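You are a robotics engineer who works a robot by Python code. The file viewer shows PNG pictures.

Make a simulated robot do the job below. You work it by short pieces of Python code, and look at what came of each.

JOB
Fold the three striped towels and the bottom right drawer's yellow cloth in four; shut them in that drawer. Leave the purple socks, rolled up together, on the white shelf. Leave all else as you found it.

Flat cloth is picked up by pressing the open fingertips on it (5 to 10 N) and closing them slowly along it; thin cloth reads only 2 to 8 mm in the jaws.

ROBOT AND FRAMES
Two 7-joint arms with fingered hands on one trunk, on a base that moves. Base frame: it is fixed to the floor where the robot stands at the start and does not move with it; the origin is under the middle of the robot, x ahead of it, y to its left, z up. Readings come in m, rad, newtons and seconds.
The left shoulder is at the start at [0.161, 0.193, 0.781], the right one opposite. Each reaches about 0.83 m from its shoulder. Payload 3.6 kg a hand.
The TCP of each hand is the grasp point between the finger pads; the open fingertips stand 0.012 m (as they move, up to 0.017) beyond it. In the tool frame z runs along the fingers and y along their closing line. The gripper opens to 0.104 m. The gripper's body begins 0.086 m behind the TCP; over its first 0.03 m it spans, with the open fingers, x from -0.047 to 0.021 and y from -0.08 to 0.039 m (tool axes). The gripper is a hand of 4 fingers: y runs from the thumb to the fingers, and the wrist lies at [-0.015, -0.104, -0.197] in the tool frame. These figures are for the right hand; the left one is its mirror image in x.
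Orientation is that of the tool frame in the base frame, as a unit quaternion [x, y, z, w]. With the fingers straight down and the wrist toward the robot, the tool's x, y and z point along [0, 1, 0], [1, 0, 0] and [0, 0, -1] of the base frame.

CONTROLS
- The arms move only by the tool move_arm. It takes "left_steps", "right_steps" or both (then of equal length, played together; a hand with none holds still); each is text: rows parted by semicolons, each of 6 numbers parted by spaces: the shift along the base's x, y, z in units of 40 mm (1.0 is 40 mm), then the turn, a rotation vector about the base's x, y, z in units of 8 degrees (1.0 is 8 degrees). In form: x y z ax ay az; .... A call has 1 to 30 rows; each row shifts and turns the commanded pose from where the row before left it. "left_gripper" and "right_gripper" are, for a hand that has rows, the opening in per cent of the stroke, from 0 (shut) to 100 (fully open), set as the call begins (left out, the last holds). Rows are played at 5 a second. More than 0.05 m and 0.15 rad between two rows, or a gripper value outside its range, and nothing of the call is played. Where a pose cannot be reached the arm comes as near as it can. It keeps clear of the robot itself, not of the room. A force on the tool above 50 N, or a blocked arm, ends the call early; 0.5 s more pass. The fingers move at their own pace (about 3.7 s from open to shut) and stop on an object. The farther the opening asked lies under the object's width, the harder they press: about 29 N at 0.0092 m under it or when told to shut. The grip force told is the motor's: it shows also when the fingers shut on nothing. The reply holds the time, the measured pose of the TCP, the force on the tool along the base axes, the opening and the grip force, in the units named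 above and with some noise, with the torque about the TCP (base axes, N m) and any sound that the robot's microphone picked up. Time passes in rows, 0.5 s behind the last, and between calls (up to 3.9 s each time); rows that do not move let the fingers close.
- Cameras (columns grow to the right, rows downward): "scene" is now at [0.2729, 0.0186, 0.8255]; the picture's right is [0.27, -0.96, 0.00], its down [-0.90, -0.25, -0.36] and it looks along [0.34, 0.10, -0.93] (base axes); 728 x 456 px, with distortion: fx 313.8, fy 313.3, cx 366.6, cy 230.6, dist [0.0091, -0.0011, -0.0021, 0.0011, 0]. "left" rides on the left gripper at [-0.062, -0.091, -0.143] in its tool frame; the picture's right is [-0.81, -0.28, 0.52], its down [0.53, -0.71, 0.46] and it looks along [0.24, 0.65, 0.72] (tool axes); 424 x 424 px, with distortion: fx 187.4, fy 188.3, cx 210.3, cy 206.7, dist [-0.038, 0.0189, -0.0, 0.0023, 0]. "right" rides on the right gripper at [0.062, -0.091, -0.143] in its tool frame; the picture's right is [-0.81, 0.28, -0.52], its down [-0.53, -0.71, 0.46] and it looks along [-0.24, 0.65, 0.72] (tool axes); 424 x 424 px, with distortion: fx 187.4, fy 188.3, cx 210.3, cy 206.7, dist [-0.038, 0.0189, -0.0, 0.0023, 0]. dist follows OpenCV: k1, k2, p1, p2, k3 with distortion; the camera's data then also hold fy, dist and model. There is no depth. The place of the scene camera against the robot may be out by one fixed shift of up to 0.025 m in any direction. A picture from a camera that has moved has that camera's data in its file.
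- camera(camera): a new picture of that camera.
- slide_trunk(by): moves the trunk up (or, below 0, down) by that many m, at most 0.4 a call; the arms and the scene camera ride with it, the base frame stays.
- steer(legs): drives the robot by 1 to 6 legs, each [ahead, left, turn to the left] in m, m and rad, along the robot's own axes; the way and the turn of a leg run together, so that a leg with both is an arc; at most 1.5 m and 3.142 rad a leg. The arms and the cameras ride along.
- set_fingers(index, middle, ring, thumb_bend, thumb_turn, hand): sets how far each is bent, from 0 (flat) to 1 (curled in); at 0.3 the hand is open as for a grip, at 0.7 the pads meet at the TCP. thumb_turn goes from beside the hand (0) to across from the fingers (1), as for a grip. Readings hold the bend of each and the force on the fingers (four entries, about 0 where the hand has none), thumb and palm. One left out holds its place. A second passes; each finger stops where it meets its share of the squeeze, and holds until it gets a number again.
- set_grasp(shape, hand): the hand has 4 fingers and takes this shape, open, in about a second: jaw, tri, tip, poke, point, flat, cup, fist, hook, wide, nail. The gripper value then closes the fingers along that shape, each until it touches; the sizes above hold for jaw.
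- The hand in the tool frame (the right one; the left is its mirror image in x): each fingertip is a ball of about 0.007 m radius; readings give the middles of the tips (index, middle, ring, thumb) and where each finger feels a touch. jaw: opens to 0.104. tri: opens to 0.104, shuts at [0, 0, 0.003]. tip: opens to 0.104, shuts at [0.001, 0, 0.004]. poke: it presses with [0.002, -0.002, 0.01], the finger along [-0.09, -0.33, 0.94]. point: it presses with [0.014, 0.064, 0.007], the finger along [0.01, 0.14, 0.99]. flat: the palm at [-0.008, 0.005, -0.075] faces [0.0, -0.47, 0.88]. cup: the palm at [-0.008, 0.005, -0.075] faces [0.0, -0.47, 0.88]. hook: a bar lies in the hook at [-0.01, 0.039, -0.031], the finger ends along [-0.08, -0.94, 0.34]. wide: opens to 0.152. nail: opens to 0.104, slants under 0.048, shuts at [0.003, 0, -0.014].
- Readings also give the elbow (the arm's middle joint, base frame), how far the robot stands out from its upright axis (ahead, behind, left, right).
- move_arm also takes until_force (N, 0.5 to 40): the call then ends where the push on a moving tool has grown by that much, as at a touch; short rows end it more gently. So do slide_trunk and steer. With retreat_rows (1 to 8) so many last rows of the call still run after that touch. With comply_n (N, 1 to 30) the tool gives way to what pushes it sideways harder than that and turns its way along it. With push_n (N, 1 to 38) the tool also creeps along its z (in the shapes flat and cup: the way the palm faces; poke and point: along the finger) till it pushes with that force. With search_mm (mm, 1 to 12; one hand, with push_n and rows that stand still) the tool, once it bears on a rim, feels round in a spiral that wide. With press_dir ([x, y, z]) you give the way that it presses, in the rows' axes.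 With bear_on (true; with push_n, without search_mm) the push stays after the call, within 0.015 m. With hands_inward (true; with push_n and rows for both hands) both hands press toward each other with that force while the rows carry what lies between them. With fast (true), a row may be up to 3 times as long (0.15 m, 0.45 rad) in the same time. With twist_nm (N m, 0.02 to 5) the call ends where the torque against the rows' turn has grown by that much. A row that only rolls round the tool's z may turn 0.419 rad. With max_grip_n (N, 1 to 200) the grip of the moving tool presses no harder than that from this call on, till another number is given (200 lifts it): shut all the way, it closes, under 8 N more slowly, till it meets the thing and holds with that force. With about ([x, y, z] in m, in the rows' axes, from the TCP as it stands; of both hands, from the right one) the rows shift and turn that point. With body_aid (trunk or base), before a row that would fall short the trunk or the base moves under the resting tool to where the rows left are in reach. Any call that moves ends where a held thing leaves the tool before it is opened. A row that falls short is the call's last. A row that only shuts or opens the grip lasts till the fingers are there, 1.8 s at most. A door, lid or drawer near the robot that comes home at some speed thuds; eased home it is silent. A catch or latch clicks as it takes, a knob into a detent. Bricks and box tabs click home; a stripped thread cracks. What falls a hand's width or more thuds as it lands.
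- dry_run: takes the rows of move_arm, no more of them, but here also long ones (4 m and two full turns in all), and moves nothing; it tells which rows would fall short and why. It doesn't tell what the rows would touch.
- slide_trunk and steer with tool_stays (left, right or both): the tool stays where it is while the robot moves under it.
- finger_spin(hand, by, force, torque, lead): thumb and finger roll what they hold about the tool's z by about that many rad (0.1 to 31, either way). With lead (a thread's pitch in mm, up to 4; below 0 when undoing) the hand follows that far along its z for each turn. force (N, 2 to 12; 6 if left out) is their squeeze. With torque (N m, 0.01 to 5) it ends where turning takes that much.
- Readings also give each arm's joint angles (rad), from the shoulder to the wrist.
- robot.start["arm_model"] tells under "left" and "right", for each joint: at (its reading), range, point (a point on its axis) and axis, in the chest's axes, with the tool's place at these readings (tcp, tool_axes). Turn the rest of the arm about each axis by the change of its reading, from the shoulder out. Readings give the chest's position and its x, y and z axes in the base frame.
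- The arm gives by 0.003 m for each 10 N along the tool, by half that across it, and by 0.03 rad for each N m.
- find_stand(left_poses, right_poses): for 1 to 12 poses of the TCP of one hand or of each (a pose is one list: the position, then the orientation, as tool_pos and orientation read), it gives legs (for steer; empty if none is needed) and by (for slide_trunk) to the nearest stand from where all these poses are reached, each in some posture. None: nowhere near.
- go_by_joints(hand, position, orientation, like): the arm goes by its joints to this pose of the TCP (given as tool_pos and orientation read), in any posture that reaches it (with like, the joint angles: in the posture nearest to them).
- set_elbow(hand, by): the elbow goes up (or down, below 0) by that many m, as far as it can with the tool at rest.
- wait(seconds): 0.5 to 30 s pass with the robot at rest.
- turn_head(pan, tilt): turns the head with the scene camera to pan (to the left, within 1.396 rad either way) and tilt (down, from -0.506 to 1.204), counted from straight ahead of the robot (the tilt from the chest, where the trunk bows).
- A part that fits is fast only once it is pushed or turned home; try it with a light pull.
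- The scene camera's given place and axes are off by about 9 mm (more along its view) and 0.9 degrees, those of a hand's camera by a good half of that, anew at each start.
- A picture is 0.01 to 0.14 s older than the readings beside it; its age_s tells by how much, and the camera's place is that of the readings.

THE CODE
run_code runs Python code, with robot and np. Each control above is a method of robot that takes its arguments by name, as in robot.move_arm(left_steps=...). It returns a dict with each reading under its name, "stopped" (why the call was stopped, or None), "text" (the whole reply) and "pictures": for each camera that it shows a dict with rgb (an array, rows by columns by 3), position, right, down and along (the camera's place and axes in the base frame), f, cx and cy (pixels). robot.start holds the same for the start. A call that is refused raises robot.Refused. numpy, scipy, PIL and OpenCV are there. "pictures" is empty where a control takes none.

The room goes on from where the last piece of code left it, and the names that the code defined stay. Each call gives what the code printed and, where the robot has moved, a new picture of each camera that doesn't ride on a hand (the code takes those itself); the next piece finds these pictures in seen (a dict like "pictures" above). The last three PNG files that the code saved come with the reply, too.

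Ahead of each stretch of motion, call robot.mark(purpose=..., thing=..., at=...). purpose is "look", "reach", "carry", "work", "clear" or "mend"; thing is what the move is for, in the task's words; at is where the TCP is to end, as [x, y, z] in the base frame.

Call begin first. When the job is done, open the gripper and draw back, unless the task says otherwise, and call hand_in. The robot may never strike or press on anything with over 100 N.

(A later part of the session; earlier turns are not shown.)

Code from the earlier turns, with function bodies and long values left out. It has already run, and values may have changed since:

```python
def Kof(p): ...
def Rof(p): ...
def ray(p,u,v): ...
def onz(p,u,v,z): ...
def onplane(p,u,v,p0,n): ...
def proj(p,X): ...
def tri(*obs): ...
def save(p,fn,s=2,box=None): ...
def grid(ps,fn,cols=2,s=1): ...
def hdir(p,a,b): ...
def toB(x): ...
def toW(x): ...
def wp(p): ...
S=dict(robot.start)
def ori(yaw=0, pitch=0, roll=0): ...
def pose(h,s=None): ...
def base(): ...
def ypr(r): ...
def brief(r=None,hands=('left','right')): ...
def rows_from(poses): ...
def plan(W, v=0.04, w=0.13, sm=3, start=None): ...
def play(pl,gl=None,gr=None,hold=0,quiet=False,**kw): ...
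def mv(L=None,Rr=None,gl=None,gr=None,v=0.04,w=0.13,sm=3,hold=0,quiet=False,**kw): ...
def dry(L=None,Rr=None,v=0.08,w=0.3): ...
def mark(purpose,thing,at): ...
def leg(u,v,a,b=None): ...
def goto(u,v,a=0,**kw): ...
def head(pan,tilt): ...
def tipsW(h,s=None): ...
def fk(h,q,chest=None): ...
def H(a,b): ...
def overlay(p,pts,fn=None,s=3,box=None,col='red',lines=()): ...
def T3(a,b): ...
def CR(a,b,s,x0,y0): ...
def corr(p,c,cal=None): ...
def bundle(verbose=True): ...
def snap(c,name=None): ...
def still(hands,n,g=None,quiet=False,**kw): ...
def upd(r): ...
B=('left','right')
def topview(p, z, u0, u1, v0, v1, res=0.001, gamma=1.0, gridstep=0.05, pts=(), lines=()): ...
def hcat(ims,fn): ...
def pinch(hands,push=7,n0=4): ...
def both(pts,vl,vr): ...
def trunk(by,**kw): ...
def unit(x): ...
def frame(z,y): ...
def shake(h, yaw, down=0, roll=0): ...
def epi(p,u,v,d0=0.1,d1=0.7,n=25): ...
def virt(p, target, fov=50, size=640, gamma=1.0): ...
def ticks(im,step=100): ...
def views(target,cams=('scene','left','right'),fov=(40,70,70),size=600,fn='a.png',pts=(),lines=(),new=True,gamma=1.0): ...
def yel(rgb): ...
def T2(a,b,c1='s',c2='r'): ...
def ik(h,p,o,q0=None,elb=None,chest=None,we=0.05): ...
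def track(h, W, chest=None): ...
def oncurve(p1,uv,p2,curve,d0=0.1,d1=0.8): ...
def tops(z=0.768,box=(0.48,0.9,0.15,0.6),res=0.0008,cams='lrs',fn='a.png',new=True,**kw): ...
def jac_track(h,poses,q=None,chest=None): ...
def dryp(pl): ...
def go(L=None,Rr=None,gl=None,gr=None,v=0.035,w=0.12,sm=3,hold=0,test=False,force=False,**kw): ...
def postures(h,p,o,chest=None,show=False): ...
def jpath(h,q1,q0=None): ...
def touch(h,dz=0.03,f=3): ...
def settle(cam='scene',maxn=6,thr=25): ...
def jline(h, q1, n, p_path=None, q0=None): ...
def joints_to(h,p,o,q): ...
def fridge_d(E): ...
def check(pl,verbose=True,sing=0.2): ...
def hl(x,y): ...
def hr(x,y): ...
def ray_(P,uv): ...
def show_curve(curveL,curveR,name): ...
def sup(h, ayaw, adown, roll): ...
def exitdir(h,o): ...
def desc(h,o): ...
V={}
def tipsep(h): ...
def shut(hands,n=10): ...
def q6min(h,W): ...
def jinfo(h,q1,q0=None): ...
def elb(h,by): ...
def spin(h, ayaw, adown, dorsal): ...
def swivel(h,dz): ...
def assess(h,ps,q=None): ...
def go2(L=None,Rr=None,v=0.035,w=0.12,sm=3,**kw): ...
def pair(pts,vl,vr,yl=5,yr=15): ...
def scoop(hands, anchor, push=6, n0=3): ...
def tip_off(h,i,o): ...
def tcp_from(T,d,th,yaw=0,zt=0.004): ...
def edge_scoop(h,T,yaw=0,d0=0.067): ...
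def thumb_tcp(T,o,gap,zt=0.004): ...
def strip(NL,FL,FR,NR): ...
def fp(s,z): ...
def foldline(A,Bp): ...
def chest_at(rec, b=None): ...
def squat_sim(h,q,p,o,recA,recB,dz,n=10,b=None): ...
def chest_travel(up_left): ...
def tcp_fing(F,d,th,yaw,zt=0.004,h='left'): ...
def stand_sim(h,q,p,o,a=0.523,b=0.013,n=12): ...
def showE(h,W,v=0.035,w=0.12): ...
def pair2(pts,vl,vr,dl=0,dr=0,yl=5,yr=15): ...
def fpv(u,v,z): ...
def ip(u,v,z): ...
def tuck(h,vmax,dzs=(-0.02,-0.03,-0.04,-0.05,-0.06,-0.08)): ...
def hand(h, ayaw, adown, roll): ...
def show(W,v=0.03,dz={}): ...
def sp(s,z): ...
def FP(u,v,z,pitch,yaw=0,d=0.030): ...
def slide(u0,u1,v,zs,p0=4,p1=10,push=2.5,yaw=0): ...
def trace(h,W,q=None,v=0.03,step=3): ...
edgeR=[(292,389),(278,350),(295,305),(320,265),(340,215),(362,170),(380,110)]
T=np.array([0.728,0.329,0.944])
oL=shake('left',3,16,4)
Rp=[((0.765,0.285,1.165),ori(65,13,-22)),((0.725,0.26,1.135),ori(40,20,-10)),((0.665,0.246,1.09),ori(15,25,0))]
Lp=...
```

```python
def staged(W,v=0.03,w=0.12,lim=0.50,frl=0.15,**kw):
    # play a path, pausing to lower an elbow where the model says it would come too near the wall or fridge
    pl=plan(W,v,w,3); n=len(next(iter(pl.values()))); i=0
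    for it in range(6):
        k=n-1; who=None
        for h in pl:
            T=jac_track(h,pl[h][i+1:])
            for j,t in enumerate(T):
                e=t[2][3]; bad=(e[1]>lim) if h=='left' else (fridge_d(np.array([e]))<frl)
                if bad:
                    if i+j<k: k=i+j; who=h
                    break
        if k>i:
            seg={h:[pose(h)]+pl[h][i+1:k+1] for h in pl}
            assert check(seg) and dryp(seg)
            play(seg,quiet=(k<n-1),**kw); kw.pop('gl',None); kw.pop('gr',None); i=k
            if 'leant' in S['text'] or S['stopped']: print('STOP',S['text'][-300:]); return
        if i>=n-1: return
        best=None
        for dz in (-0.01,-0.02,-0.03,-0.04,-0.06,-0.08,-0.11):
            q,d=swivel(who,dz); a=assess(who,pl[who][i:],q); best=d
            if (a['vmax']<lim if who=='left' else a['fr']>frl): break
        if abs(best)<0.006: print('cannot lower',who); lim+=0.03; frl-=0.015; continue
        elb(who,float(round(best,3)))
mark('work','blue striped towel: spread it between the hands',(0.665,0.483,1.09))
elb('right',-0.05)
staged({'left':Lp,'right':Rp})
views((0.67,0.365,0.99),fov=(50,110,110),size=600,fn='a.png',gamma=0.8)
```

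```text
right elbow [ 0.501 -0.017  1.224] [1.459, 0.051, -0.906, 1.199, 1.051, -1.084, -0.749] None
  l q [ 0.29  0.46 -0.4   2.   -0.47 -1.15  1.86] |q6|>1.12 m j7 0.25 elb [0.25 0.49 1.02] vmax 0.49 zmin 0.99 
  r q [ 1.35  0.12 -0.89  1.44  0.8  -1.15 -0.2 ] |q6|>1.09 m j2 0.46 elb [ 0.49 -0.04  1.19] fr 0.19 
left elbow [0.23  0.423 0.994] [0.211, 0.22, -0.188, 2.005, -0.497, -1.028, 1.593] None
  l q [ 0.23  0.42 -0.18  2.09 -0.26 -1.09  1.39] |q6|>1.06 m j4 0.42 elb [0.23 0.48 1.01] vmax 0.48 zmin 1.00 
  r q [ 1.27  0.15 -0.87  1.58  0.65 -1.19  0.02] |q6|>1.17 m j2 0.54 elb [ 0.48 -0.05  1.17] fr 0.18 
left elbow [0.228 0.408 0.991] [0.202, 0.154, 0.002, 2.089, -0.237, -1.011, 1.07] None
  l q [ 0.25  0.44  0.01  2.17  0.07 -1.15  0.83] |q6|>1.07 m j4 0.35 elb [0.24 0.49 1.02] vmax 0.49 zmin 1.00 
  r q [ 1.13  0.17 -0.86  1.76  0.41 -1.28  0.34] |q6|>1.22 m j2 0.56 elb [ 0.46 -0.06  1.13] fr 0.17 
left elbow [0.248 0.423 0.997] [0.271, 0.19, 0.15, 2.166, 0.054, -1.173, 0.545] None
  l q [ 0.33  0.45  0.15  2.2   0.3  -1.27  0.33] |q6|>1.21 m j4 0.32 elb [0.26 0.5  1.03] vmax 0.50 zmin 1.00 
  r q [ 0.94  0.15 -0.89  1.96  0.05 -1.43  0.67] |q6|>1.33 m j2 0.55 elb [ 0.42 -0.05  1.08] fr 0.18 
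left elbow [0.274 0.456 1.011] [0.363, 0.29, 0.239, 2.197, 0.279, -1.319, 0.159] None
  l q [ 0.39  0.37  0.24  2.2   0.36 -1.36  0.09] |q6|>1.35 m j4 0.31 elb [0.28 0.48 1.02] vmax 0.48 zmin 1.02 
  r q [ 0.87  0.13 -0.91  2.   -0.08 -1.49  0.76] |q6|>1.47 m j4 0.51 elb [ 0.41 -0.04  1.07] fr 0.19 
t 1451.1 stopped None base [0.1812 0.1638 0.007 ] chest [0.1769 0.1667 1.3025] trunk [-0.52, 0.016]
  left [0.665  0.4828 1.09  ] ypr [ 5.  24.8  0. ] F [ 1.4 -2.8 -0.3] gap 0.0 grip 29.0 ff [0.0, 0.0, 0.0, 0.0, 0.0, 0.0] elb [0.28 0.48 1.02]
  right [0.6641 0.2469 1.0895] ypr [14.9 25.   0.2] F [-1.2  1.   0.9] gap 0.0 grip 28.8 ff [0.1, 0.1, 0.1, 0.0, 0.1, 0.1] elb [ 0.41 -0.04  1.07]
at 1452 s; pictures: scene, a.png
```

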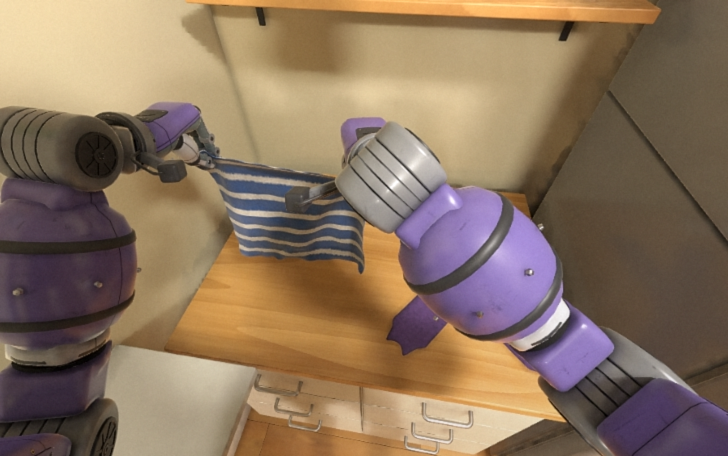

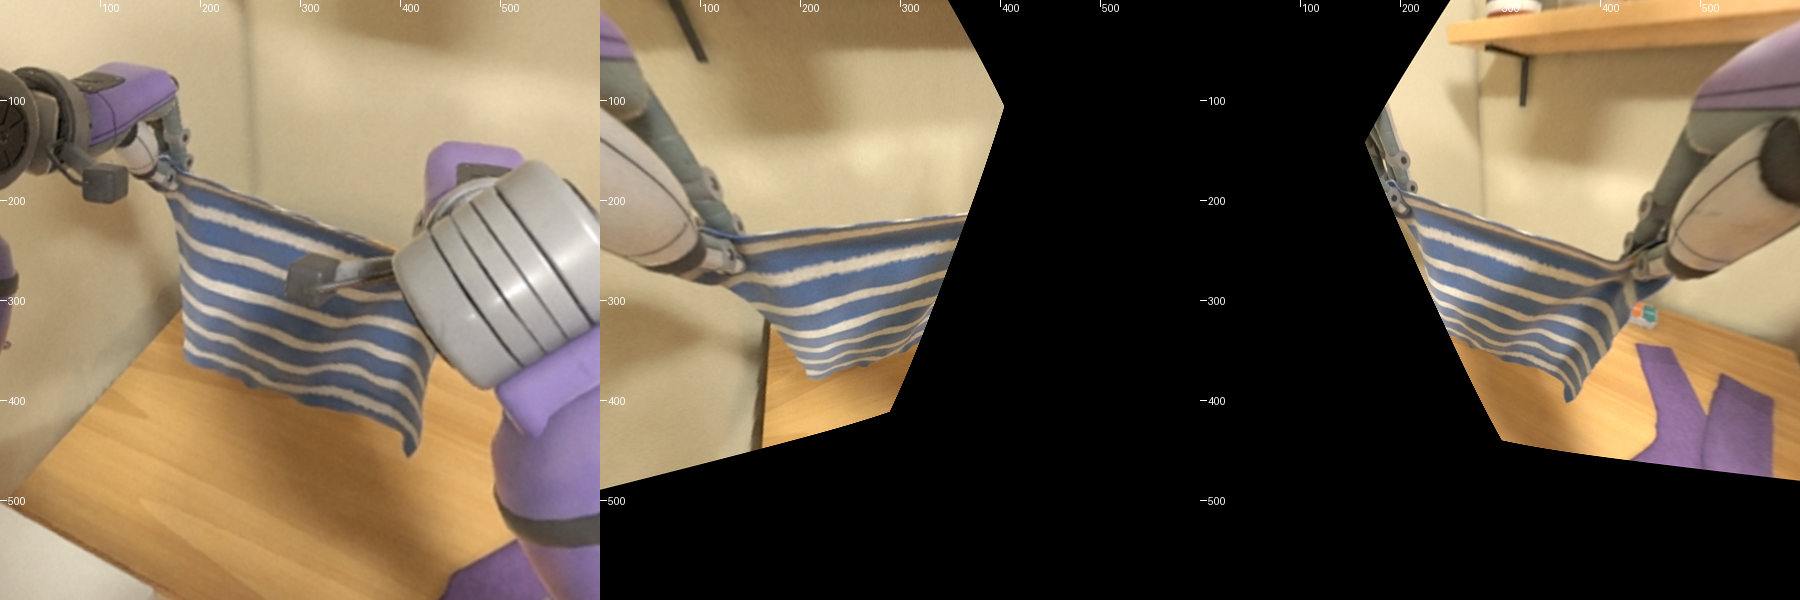

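```python
print('BL',tri((V['s'],185,357),(V['l'],208,378))); print('BR',tri((V['s'],410,457),(V['r'],372,402)))
vl,vr=0.481,0.247
Lw,Rw=pair([(0.652,1.045,25),(0.648,1.008,25),(0.69,0.957,22),(0.80,0.88,16),(0.828,0.907,16)],vl,vr)
mark('work','blue striped towel: first fold',Lw[-1][0])
go2(L=Lw,Rr=Rw,v=[0.012,0.015,0.015,0.015,0.01],hold=2)
print('leant' in S['text'])
tops(0.762,box=(0.58,0.90,0.16,0.60),res=0.0007,cams='s')
```

```text
BL (array([0.6849, 0.5229, 0.8162]), [0.0023, 0.0023])
BR (array([0.6607, 0.2351, 0.8394]), [0.0021, 0.0021])
  l q [ 0.78  0.24  0.04  1.08  0.25 -0.77 -0.09] |q6|>0.75 m j4 0.31 elb [0.39 0.43 1.06] vmax 0.48 zmin 1.00 
  r q [ 1.09 -0.09 -0.95  0.75  0.1  -0.66  0.72] |q6|>0.66 m j2 0.31 elb [0.45 0.03 1.12] fr 0.18 
t 1458.0 stopped None base [0.1811 0.1638 0.007 ] chest [0.1766 0.1667 1.3026] trunk [-0.52, 0.016]
  left [0.828  0.4817 0.9071] ypr [ 5.2 16.2  0.3] F [ 1.  -1.7 -0.5] gap 0.0 grip 28.8 ff [0.0, 0.0, 0.0, 0.1, 0.0, 0.1] elb [0.39 0.43 1.06]
  right [0.8285 0.2472 0.9068] ypr [15.1 16.2 -0.1] F [-0.9  0.4  0.6] gap 0.0 grip 28.7 ff [0.0, 0.0, 0.1, 0.0, 0.0, 0.0] elb [0.46 0.02 1.14]
False
at 1458 s; pictures: scene, a.png
```

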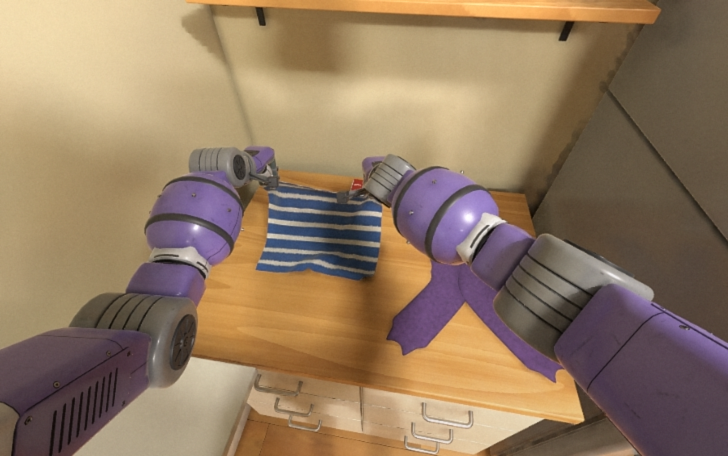

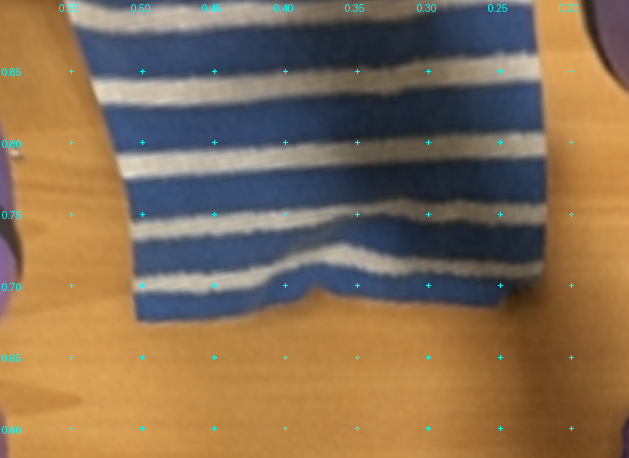

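```python
views((0.70,0.25,0.765),cams=('scene','right'),fov=(12,35),size=700,gamma=0.6)
```

```text
at 1458 s; pictures: a.png
```

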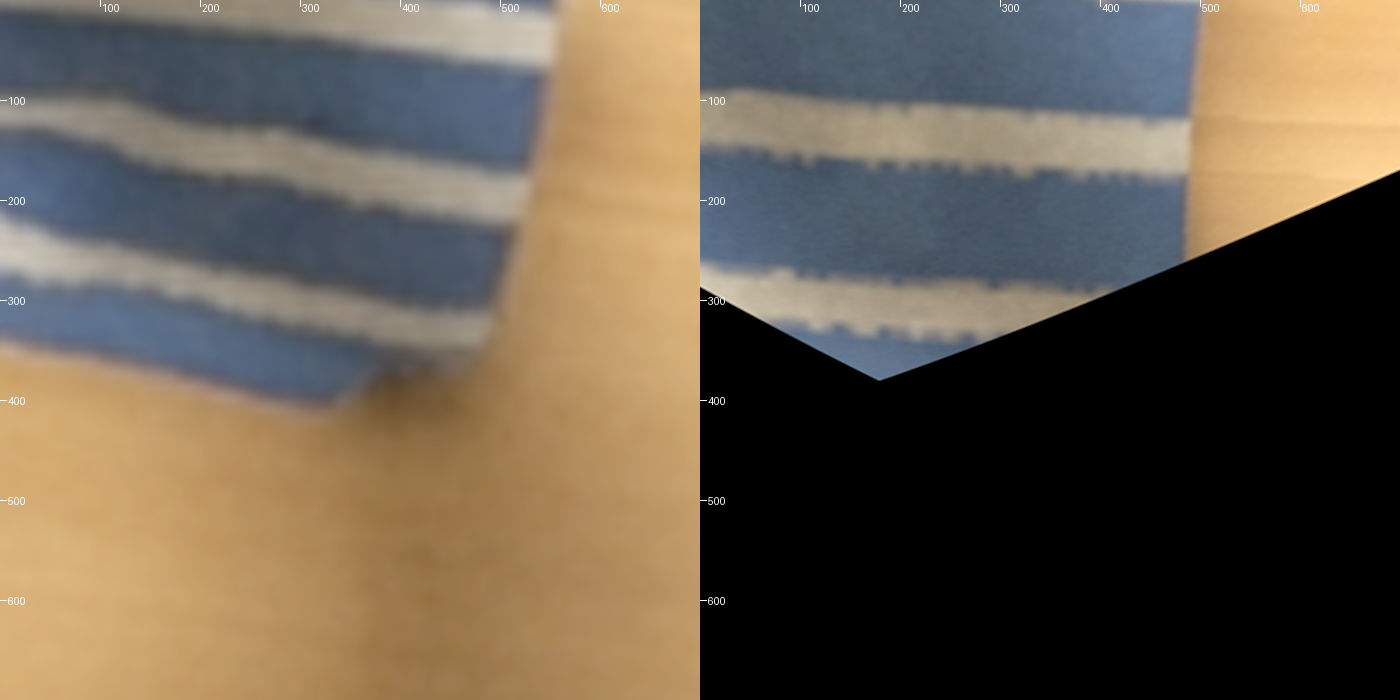

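```python
vl,vr=0.480,0.246; eL,eR=0.676,0.685
Lp,Rp=pair2([(0.122,0.872,20),(0.080,0.834,22),(0.043,0.79,22)],vl,vr,eL,eR,yl=4,yr=10)
go2(L=Lp,Rr=Rp,v=0.018,hold=1)
tops(0.765,(0.58,0.90,0.16,0.58),cams='slr',res=0.0007,fn='b.png')
mark('clear','blue striped towel',(0.73,0.395,0.875))
still(B,4,g=35,quiet=True)
Lw,Rw=pair2([(-0.008,0.788,22),(-0.026,0.805,22)],vl,vr,eL,eR,yl=5,yr=10)
Lw+=[((0.68,0.45,0.875),ori(-22,8,0))]; Rw+=[((0.665,0.12,0.90),ori(14,31,0))]
go2(L=Lw,Rr=Rw,v=[0.012,0.015,0.03])
print('leant' in S['text'])
tops(0.765,(0.58,0.90,0.16,0.58),cams='slr',res=0.0007)
```

```text
l q [ 0.35  0.25  0.05  1.24  0.38 -0.39 -0.16] |q6|>0.39 m j2 0.63 elb [0.27 0.44 1.01] vmax 0.44 zmin 1.01 
  r q [ 0.81 -0.   -1.21  0.92 -0.51 -0.69  1.45] |q6|>0.65 m j2 0.35 elb [0.39 0.   1.05] fr 0.23 
t 1460.6 stopped None base [0.1811 0.1638 0.007 ] chest [0.1765 0.1668 1.3026] trunk [-0.52, 0.016]
  left [0.7186 0.4802 0.7903] ypr [ 3.7 21.9 -0.1] F [ 1.6 -1.4 -0.4] gap 0.0 grip 29.0 ff [0.1, 0.0, 0.0, 0.0, 0.1, 0.1] elb [0.27 0.44 1.01]
  right [0.7275 0.2457 0.7907] ypr [10.1 22.  -0. ] F [-1.3  0.6  0.7] gap 0.0 grip 28.8 ff [0.0, 0.0, 0.0, 0.0, 0.0, 0.1] elb [ 0.4  -0.    1.06]
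right elbow [0.363 0.019 1.036] [0.695, -0.063, -0.925, 0.922, -0.618, -0.614, 1.237] None
  l q [ 0.39  0.58 -0.14  1.56  0.84 -0.93 -0.34] |q6|>0.40 m j2 0.63 elb [0.28 0.53 1.05] vmax 0.53 zmin 0.99 
  r q [ 0.45  0.51 -0.87  1.83 -0.42 -0.76  1.07] |q6|>0.62 m j2 0.35 elb [ 0.29 -0.16  1.03] fr 0.15 
t 1466.7 stopped None base [0.1811 0.1638 0.007 ] chest [0.1764 0.1669 1.3028] trunk [-0.52, 0.016]
  left [0.6798 0.4505 0.8748] ypr [-21.8   8.    0.2] F [ 0.5  0.5 -0.5] gap 0.0364 grip 0.0 ff [0.1, 0.0, 0.0, 0.0, 0.1, 0.1] elb [0.27 0.52 1.04]
  right [0.6649 0.12   0.9003] ypr [13.9 30.6 -0. ] F [-1.4 -1.2  1.1] gap 0.0372 grip 0.1 ff [0.0, 0.0, 0.0, 0.0, 0.0, 0.1] elb [ 0.3  -0.16  1.03]
False
at 1467 s; pictures: scene, b.png, a.png
```

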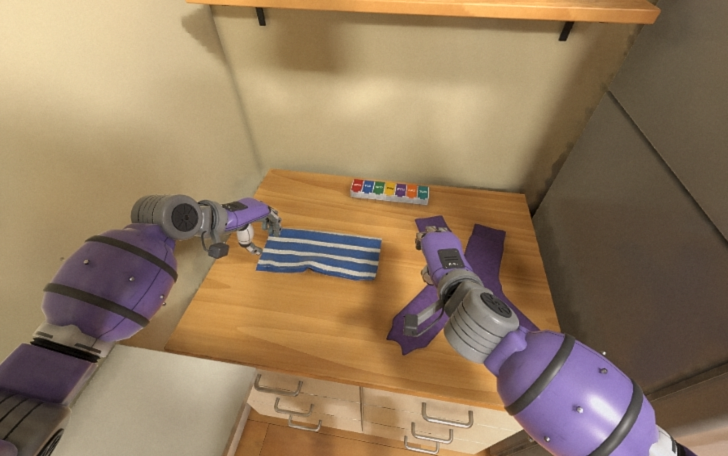

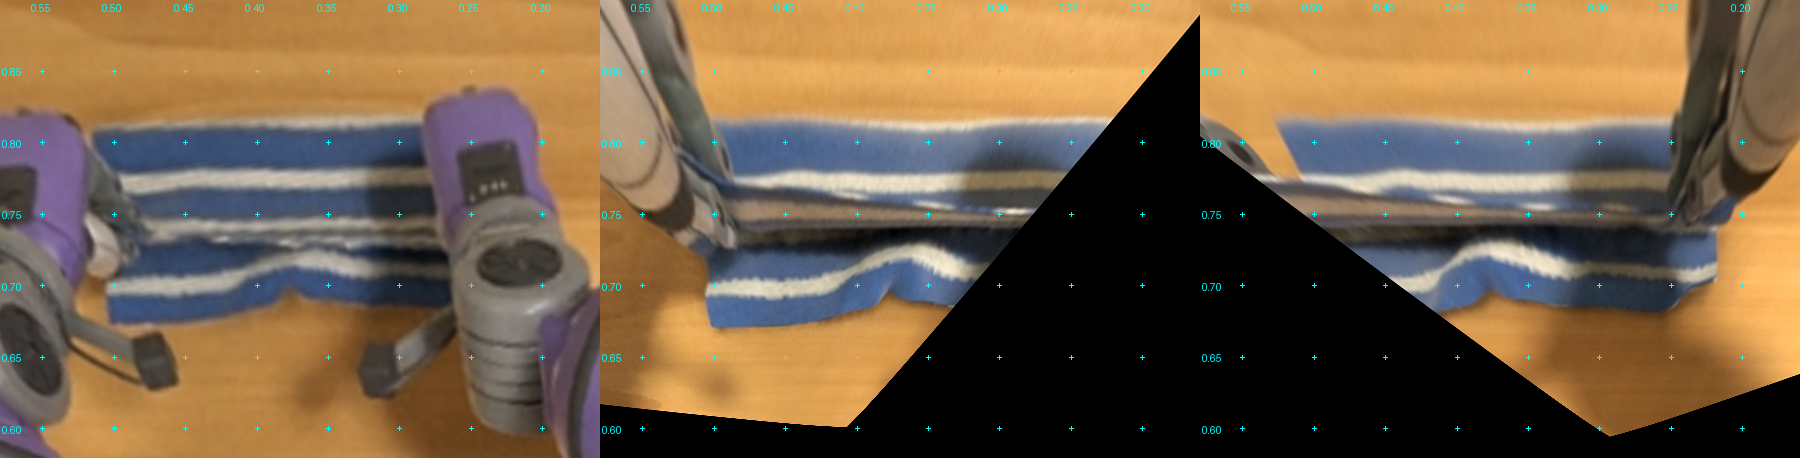

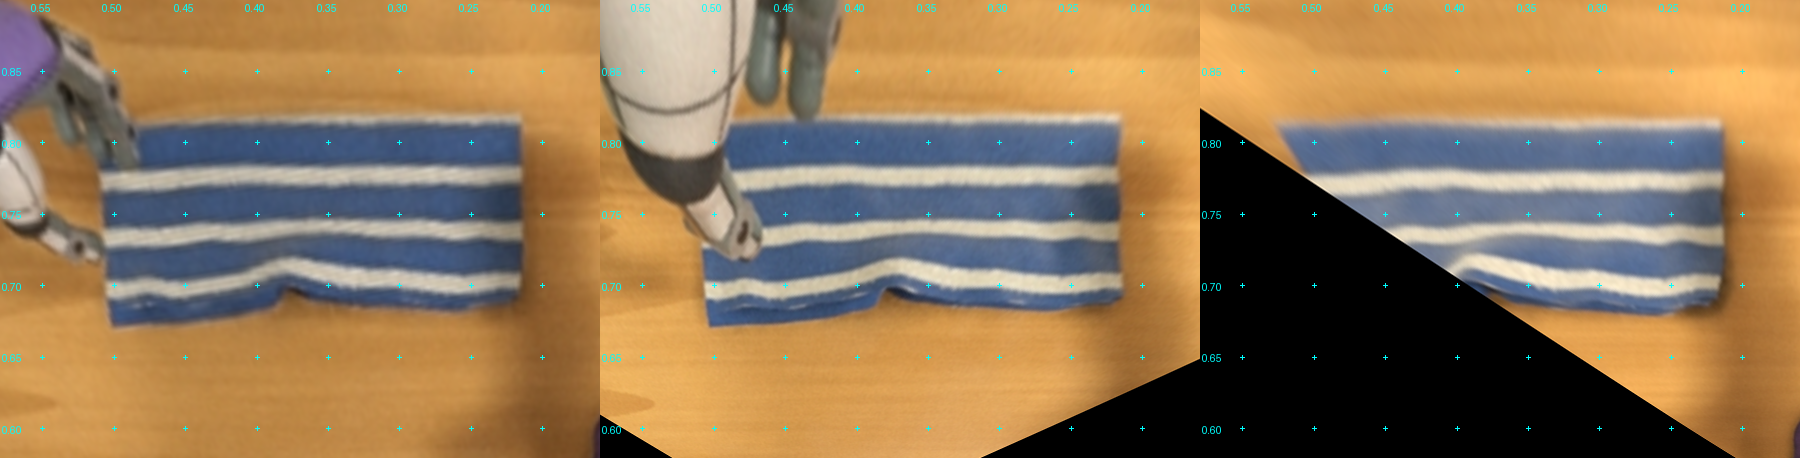

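```python
mr,ml,ax,yaw2,Ls=strip((0.675,0.504),(0.810,0.509),(0.817,0.215),(0.686,0.216)); lat=np.array([ax[1],-ax[0]])
print(mr,ml,yaw2,Ls)
oL=ori(yaw2,0,0)
mark('reach','blue striped towel, centre line',sp(Ls/2,0.775))
go2(L=[((0.73,0.39,0.875),ori(-48,3,0))],gl=80,v=0.02)
elb('right',-0.04)
trunk(-0.13,tool_stays='both'); print('leant' in S['text'])
go2(L=[(sp(Ls/2+0.01,0.84),ori(yaw2+12,0,0)),(sp(Ls/2,0.797),oL)],v=0.02)
print(np.round(tipsW('left'),3).tolist())
views(sp(Ls/2,0.775),cams=('scene','left'),fov=(34,80),size=600,pts=[np.r_[t[:2],0.765] for t in tipsW('left')])
tops(0.765,(0.62,0.87,0.19,0.55),cams='s',res=0.0005,fn='b.png',new=False)
```

```text
[0.7515 0.2155] [0.7425 0.5065] -88.22853025996592 0.29113914199227825
  l q [ 0.78  0.47 -0.35  1.12  1.09 -1.12 -0.87] |q6|>0.96 m j2 0.87 elb [0.38 0.49 1.08] vmax 0.52 zmin 1.05 
t 1468.3 stopped None base [0.1811 0.1638 0.007 ] chest [0.1764 0.1668 1.3028] trunk [-0.52, 0.016]
  left [0.7304 0.3889 0.8749] ypr [-48.3   2.9   0. ] F [ 0.6  0.7 -1. ] gap 0.0837 grip 0.0 ff [0.0, 0.0, 0.0, 0.0, 0.0, 0.0] elb [0.38 0.49 1.08]
right elbow [ 0.24  -0.097  0.997] [0.244, 0.278, -0.541, 1.834, -0.293, -0.649, 0.606] None
t 1472.0 stopped None base [0.1811 0.1638 0.007 ] chest [0.2339 0.1672 1.1674] trunk [-0.39, 0.146]
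  left [0.7306 0.3899 0.8751] ypr [-48.2   3.    0.1] F [ 0.6  0.5 -0.5] gap 0.0837 grip 0.2 ff [0.0, 0.0, 0.1, 0.0, 0.1, 0.1] elb [0.4  0.54 0.95]
  right [0.6648 0.1201 0.9004] ypr [13.7 31.   0. ] F [-1.3 -1.5  1.1] gap 0.0372 grip 0.1 ff [0.1, 0.0, 0.1, 0.0, 0.0, 0.0] elb [ 0.3  -0.1   0.86]
[0.62, 0.26, 0.44, 0.33] [0.8662, 0.1251, -0.4839]
False
  l q [ 1.28  0.47 -0.46  1.11  1.29 -1.58 -1.34] |q6|>1.45 m j6 0.42 elb [0.47 0.49 0.97] vmax 0.54 zmin 0.95 
t 1474.1 stopped None base [0.1811 0.1638 0.007 ] chest [0.234  0.1671 1.1674] trunk [-0.39, 0.146]
  left [0.7432 0.3603 0.7962] ypr [-88.1   0.1  -0.4] F [ 0.3  0.7 -0.2] gap 0.0837 grip 0.1 ff [0.0, 0.1, 0.0, 0.0, 0.0, 0.0] elb [0.47 0.49 0.97]
[[0.739, 0.313, 0.793], [0.756, 0.312, 0.792], [0.773, 0.312, 0.795], [0.741, 0.41, 0.793]]
at 1474 s; pictures: scene, a.png, b.png
```

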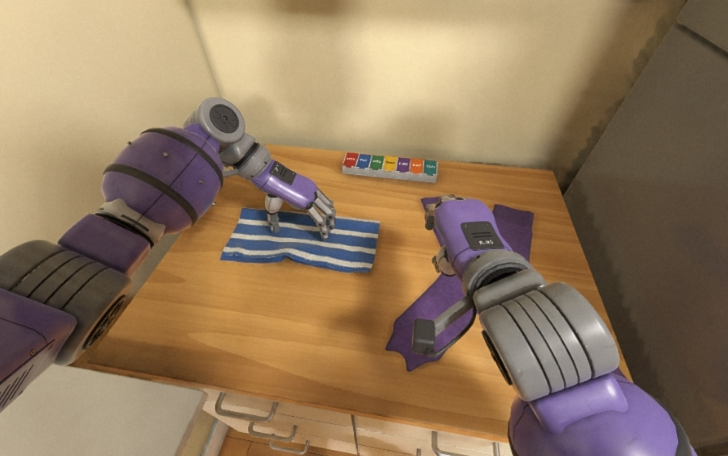

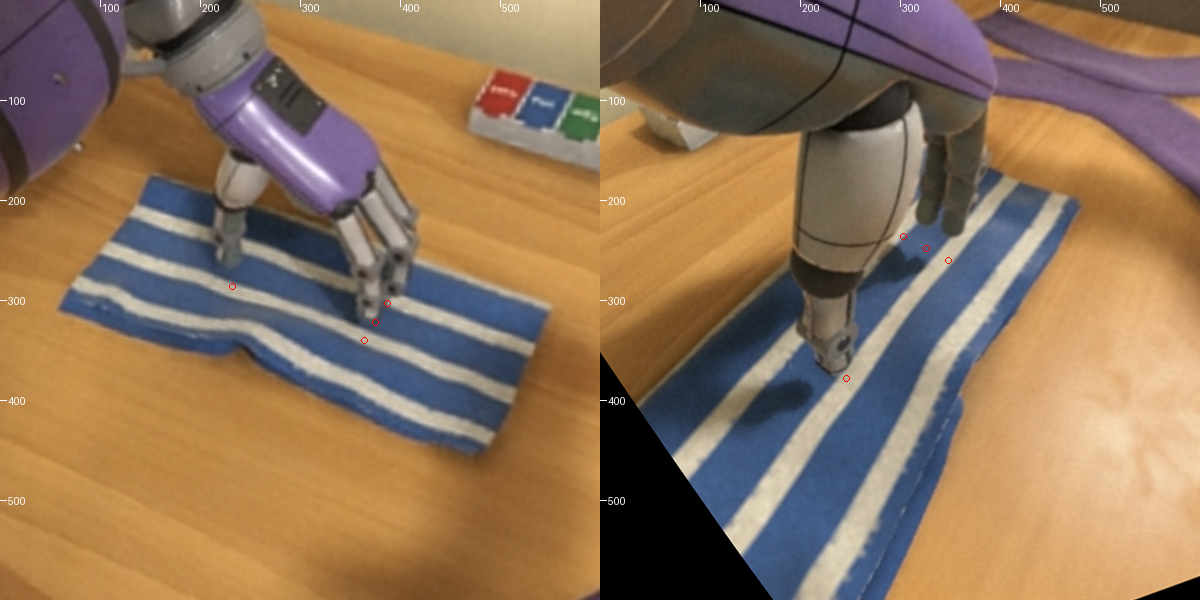

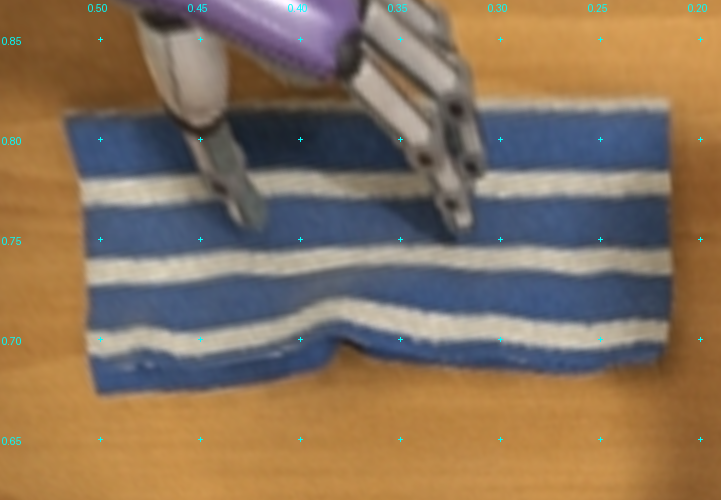

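```python
play(plan({'left':[(sp(Ls/2,0.768)-[0.003,0,0],oL)]},0.004,0.1,1),until_force=2,quiet=True)
print(np.round(tipsW('left'),3).tolist())
mark('work','blue striped towel: second fold',sp(Ls/2,0.92))
still(['left'],3,push_n=6,quiet=True)
for i in range(3):
    r=still(['left'],14 if i==0 else 6,g=0,push_n=6,quiet=True,max_grip_n=200)
    if not r['stopped'] and S['left_grasp_force']>20: break
brief(hands=['left']); print(tipsep('left'),np.round(tipsW('left'),3).tolist())
views(sp(Ls/2,0.78),cams=('scene','left','right'),fov=(30,70,40),size=640)
```

```text
[[0.736, 0.313, 0.77], [0.753, 0.312, 0.769], [0.77, 0.312, 0.772], [0.738, 0.41, 0.77]]
t 1484.3 stopped None base [0.1811 0.1638 0.007 ] chest [0.2334 0.1671 1.1674] trunk [-0.391, 0.145]
  left [0.7402 0.3607 0.7739] ypr [-88.1  -0.1   0.1] F [-0.4  0.9  6.1] gap 0.0 grip 29.2 ff [0.0, 0.0, 0.0, 0.1, 0.0, 0.0] elb [0.46 0.49 0.97]
[0.0179 0.0162 0.0155] [[0.734, 0.357, 0.77], [0.753, 0.359, 0.77], [0.768, 0.36, 0.773], [0.741, 0.375, 0.77]]
at 1484 s; pictures: scene, a.png
```

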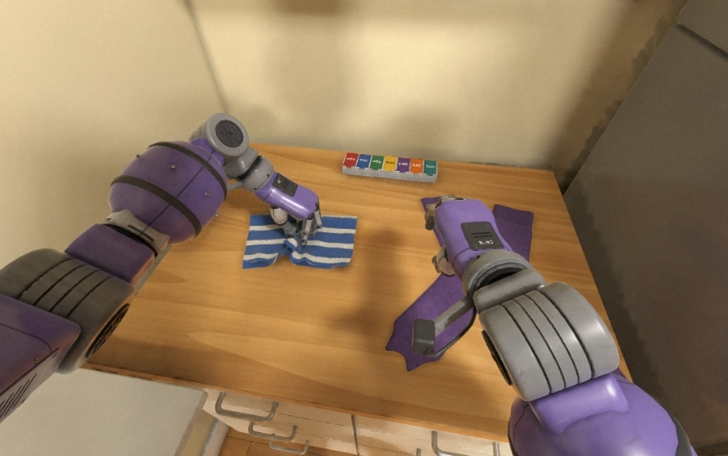

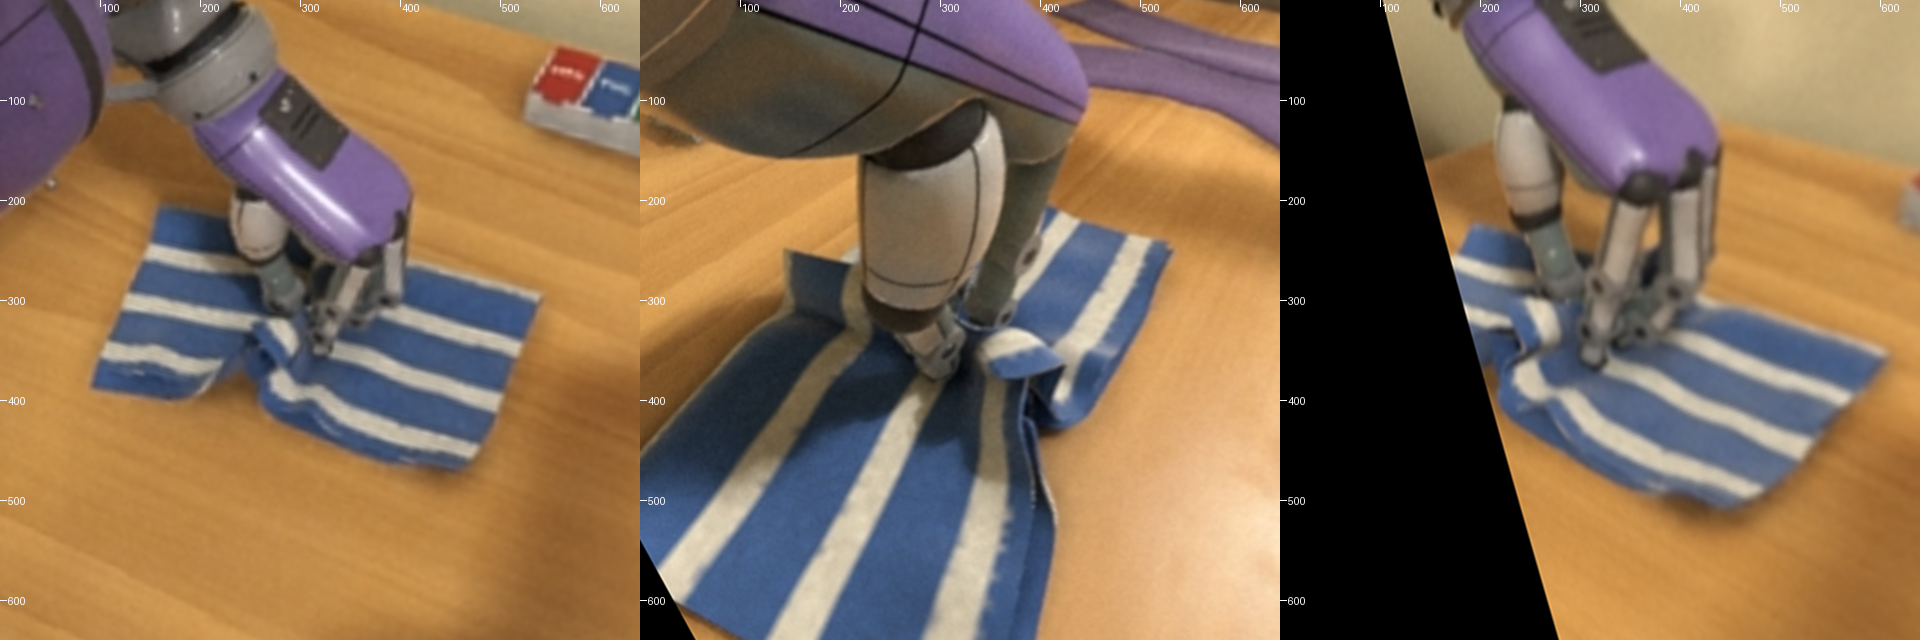

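```python
p,o=pose('left')
go(L=[(p+[0,0,0.06],o)],v=0.008)
print(tipsep('left'))
views(sp(Ls/2,0.80),cams=('scene','left','right'),fov=(30,70,40),size=560,fn='b.png')
go(L=[(p+[-0.003,0,0.14],ori(yaw2+4,0,0))],v=0.011,hold=2)
print(tipsep('left'))
views(pose('left')[0]-[0,0,0.05],cams=('scene','left','right'),fov=(28,70,45),size=640,gamma=0.85)
```

```text
l q [ 1.3   0.49 -0.44  1.2   1.3  -1.65 -1.25] |q6|>1.55 m j6 0.36 elb [0.47 0.5  0.98] vmax 0.50 zmin 0.97 
t 1486.7 stopped None base [0.1811 0.1638 0.007 ] chest [0.2339 0.1671 1.1674] trunk [-0.391, 0.145]
  left [0.7398 0.361  0.8318] ypr [-88.1  -0.1   0. ] F [ 0.7  0.4 -0.8] gap 0.0 grip 29.4 ff [0.1, 0.1, 0.1, 0.0, 0.0, 0.1] elb [0.47 0.5  0.98]
[0.0164 0.0161 0.014 ]
  l q [ 1.38  0.53 -0.39  1.35  1.34 -1.75 -1.03] |q6|>1.65 m j6 0.25 elb [0.48 0.51 1.  ] vmax 0.51 zmin 0.98 
t 1489.2 stopped None base [0.1811 0.1638 0.007 ] chest [0.2339 0.1671 1.1674] trunk [-0.391, 0.145]
  left [0.7376 0.3605 0.9138] ypr [-84.5   0.1  -0.1] F [ 0.3  0.4 -0.8] gap 0.0 grip 28.6 ff [0.0, 0.0, 0.0, 0.1, 0.0, 0.0] elb [0.48 0.51 1.  ]
[0.0164 0.0161 0.014 ]
at 1490 s; pictures: scene, b.png, a.png
```

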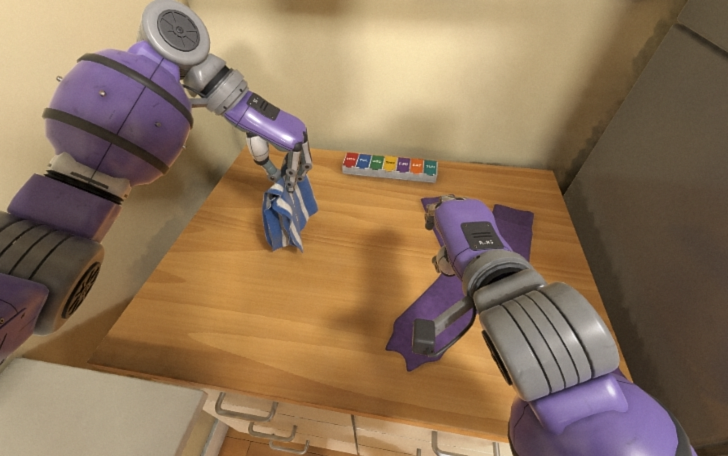

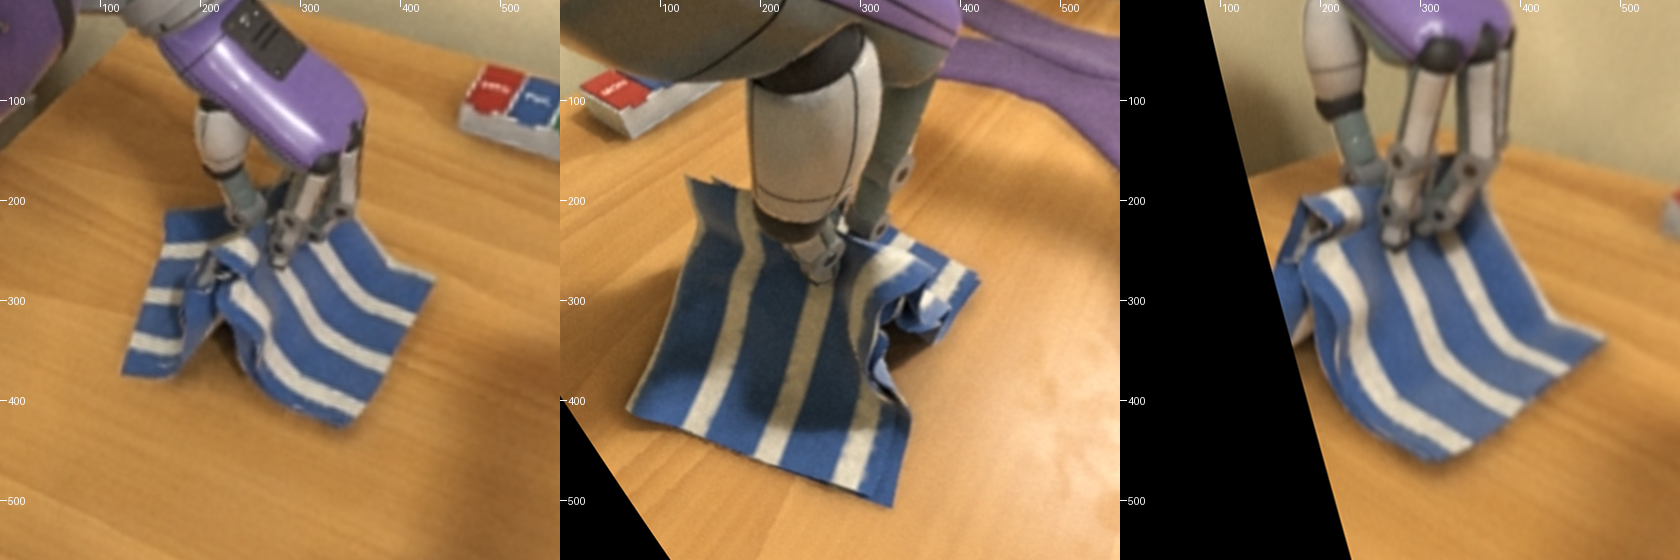

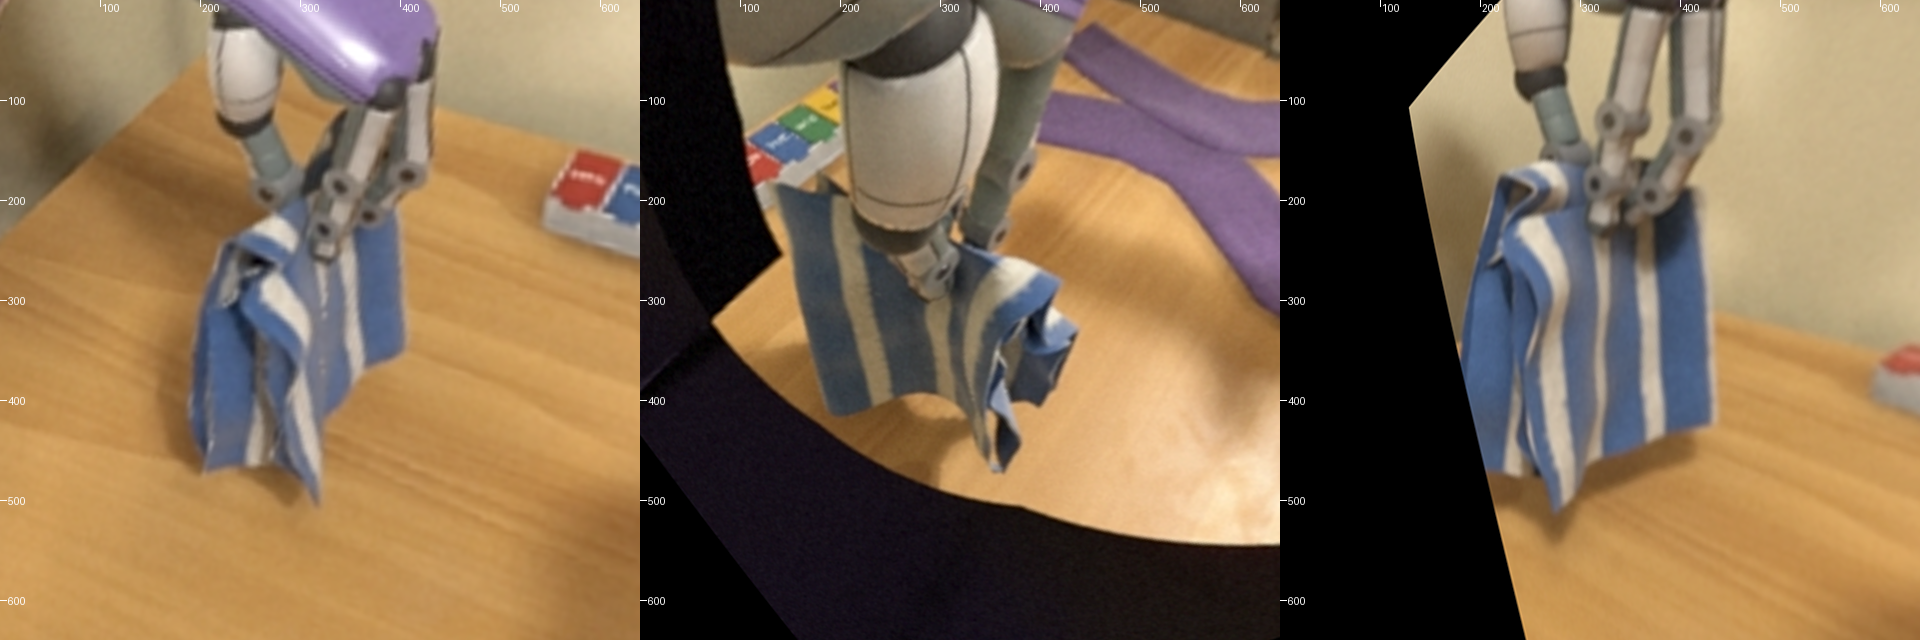

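```python
mark('carry','blue striped towel',(0.40,0.09,0.14))
elb('left',-0.035)
go2(L=[((0.71,0.35,0.94),ori(-55,2,0))],v=0.02,w=0.08,hold=1)
views(pose('left')[0]-[0,0,0.03],cams=('scene','left','right'),fov=(20,55,32),size=640,gamma=0.75)
```

```text
left elbow [0.484 0.466 0.979] [1.328, 0.356, -0.133, 1.342, 1.098, -1.932, -1.108] None
  l q [ 1.13  0.34 -0.01  1.8   0.93 -1.87 -0.55] |q6|>1.87 m j6 0.08 elb [0.45 0.46 0.94] vmax 0.47 zmin 0.94 
t 1492.9 stopped None base [0.1811 0.1638 0.007 ] chest [0.2339 0.1671 1.1671] trunk [-0.391, 0.145]
  left [0.7094 0.3502 0.9405] ypr [-54.9   1.8  -0.2] F [ 0.4  0.4 -0.8] gap 0.0 grip 29.0 ff [0.1, 0.0, 0.1, 0.0, 0.2, 0.1] elb [0.44 0.51 0.96]
at 1494 s; pictures: scene, a.png
```

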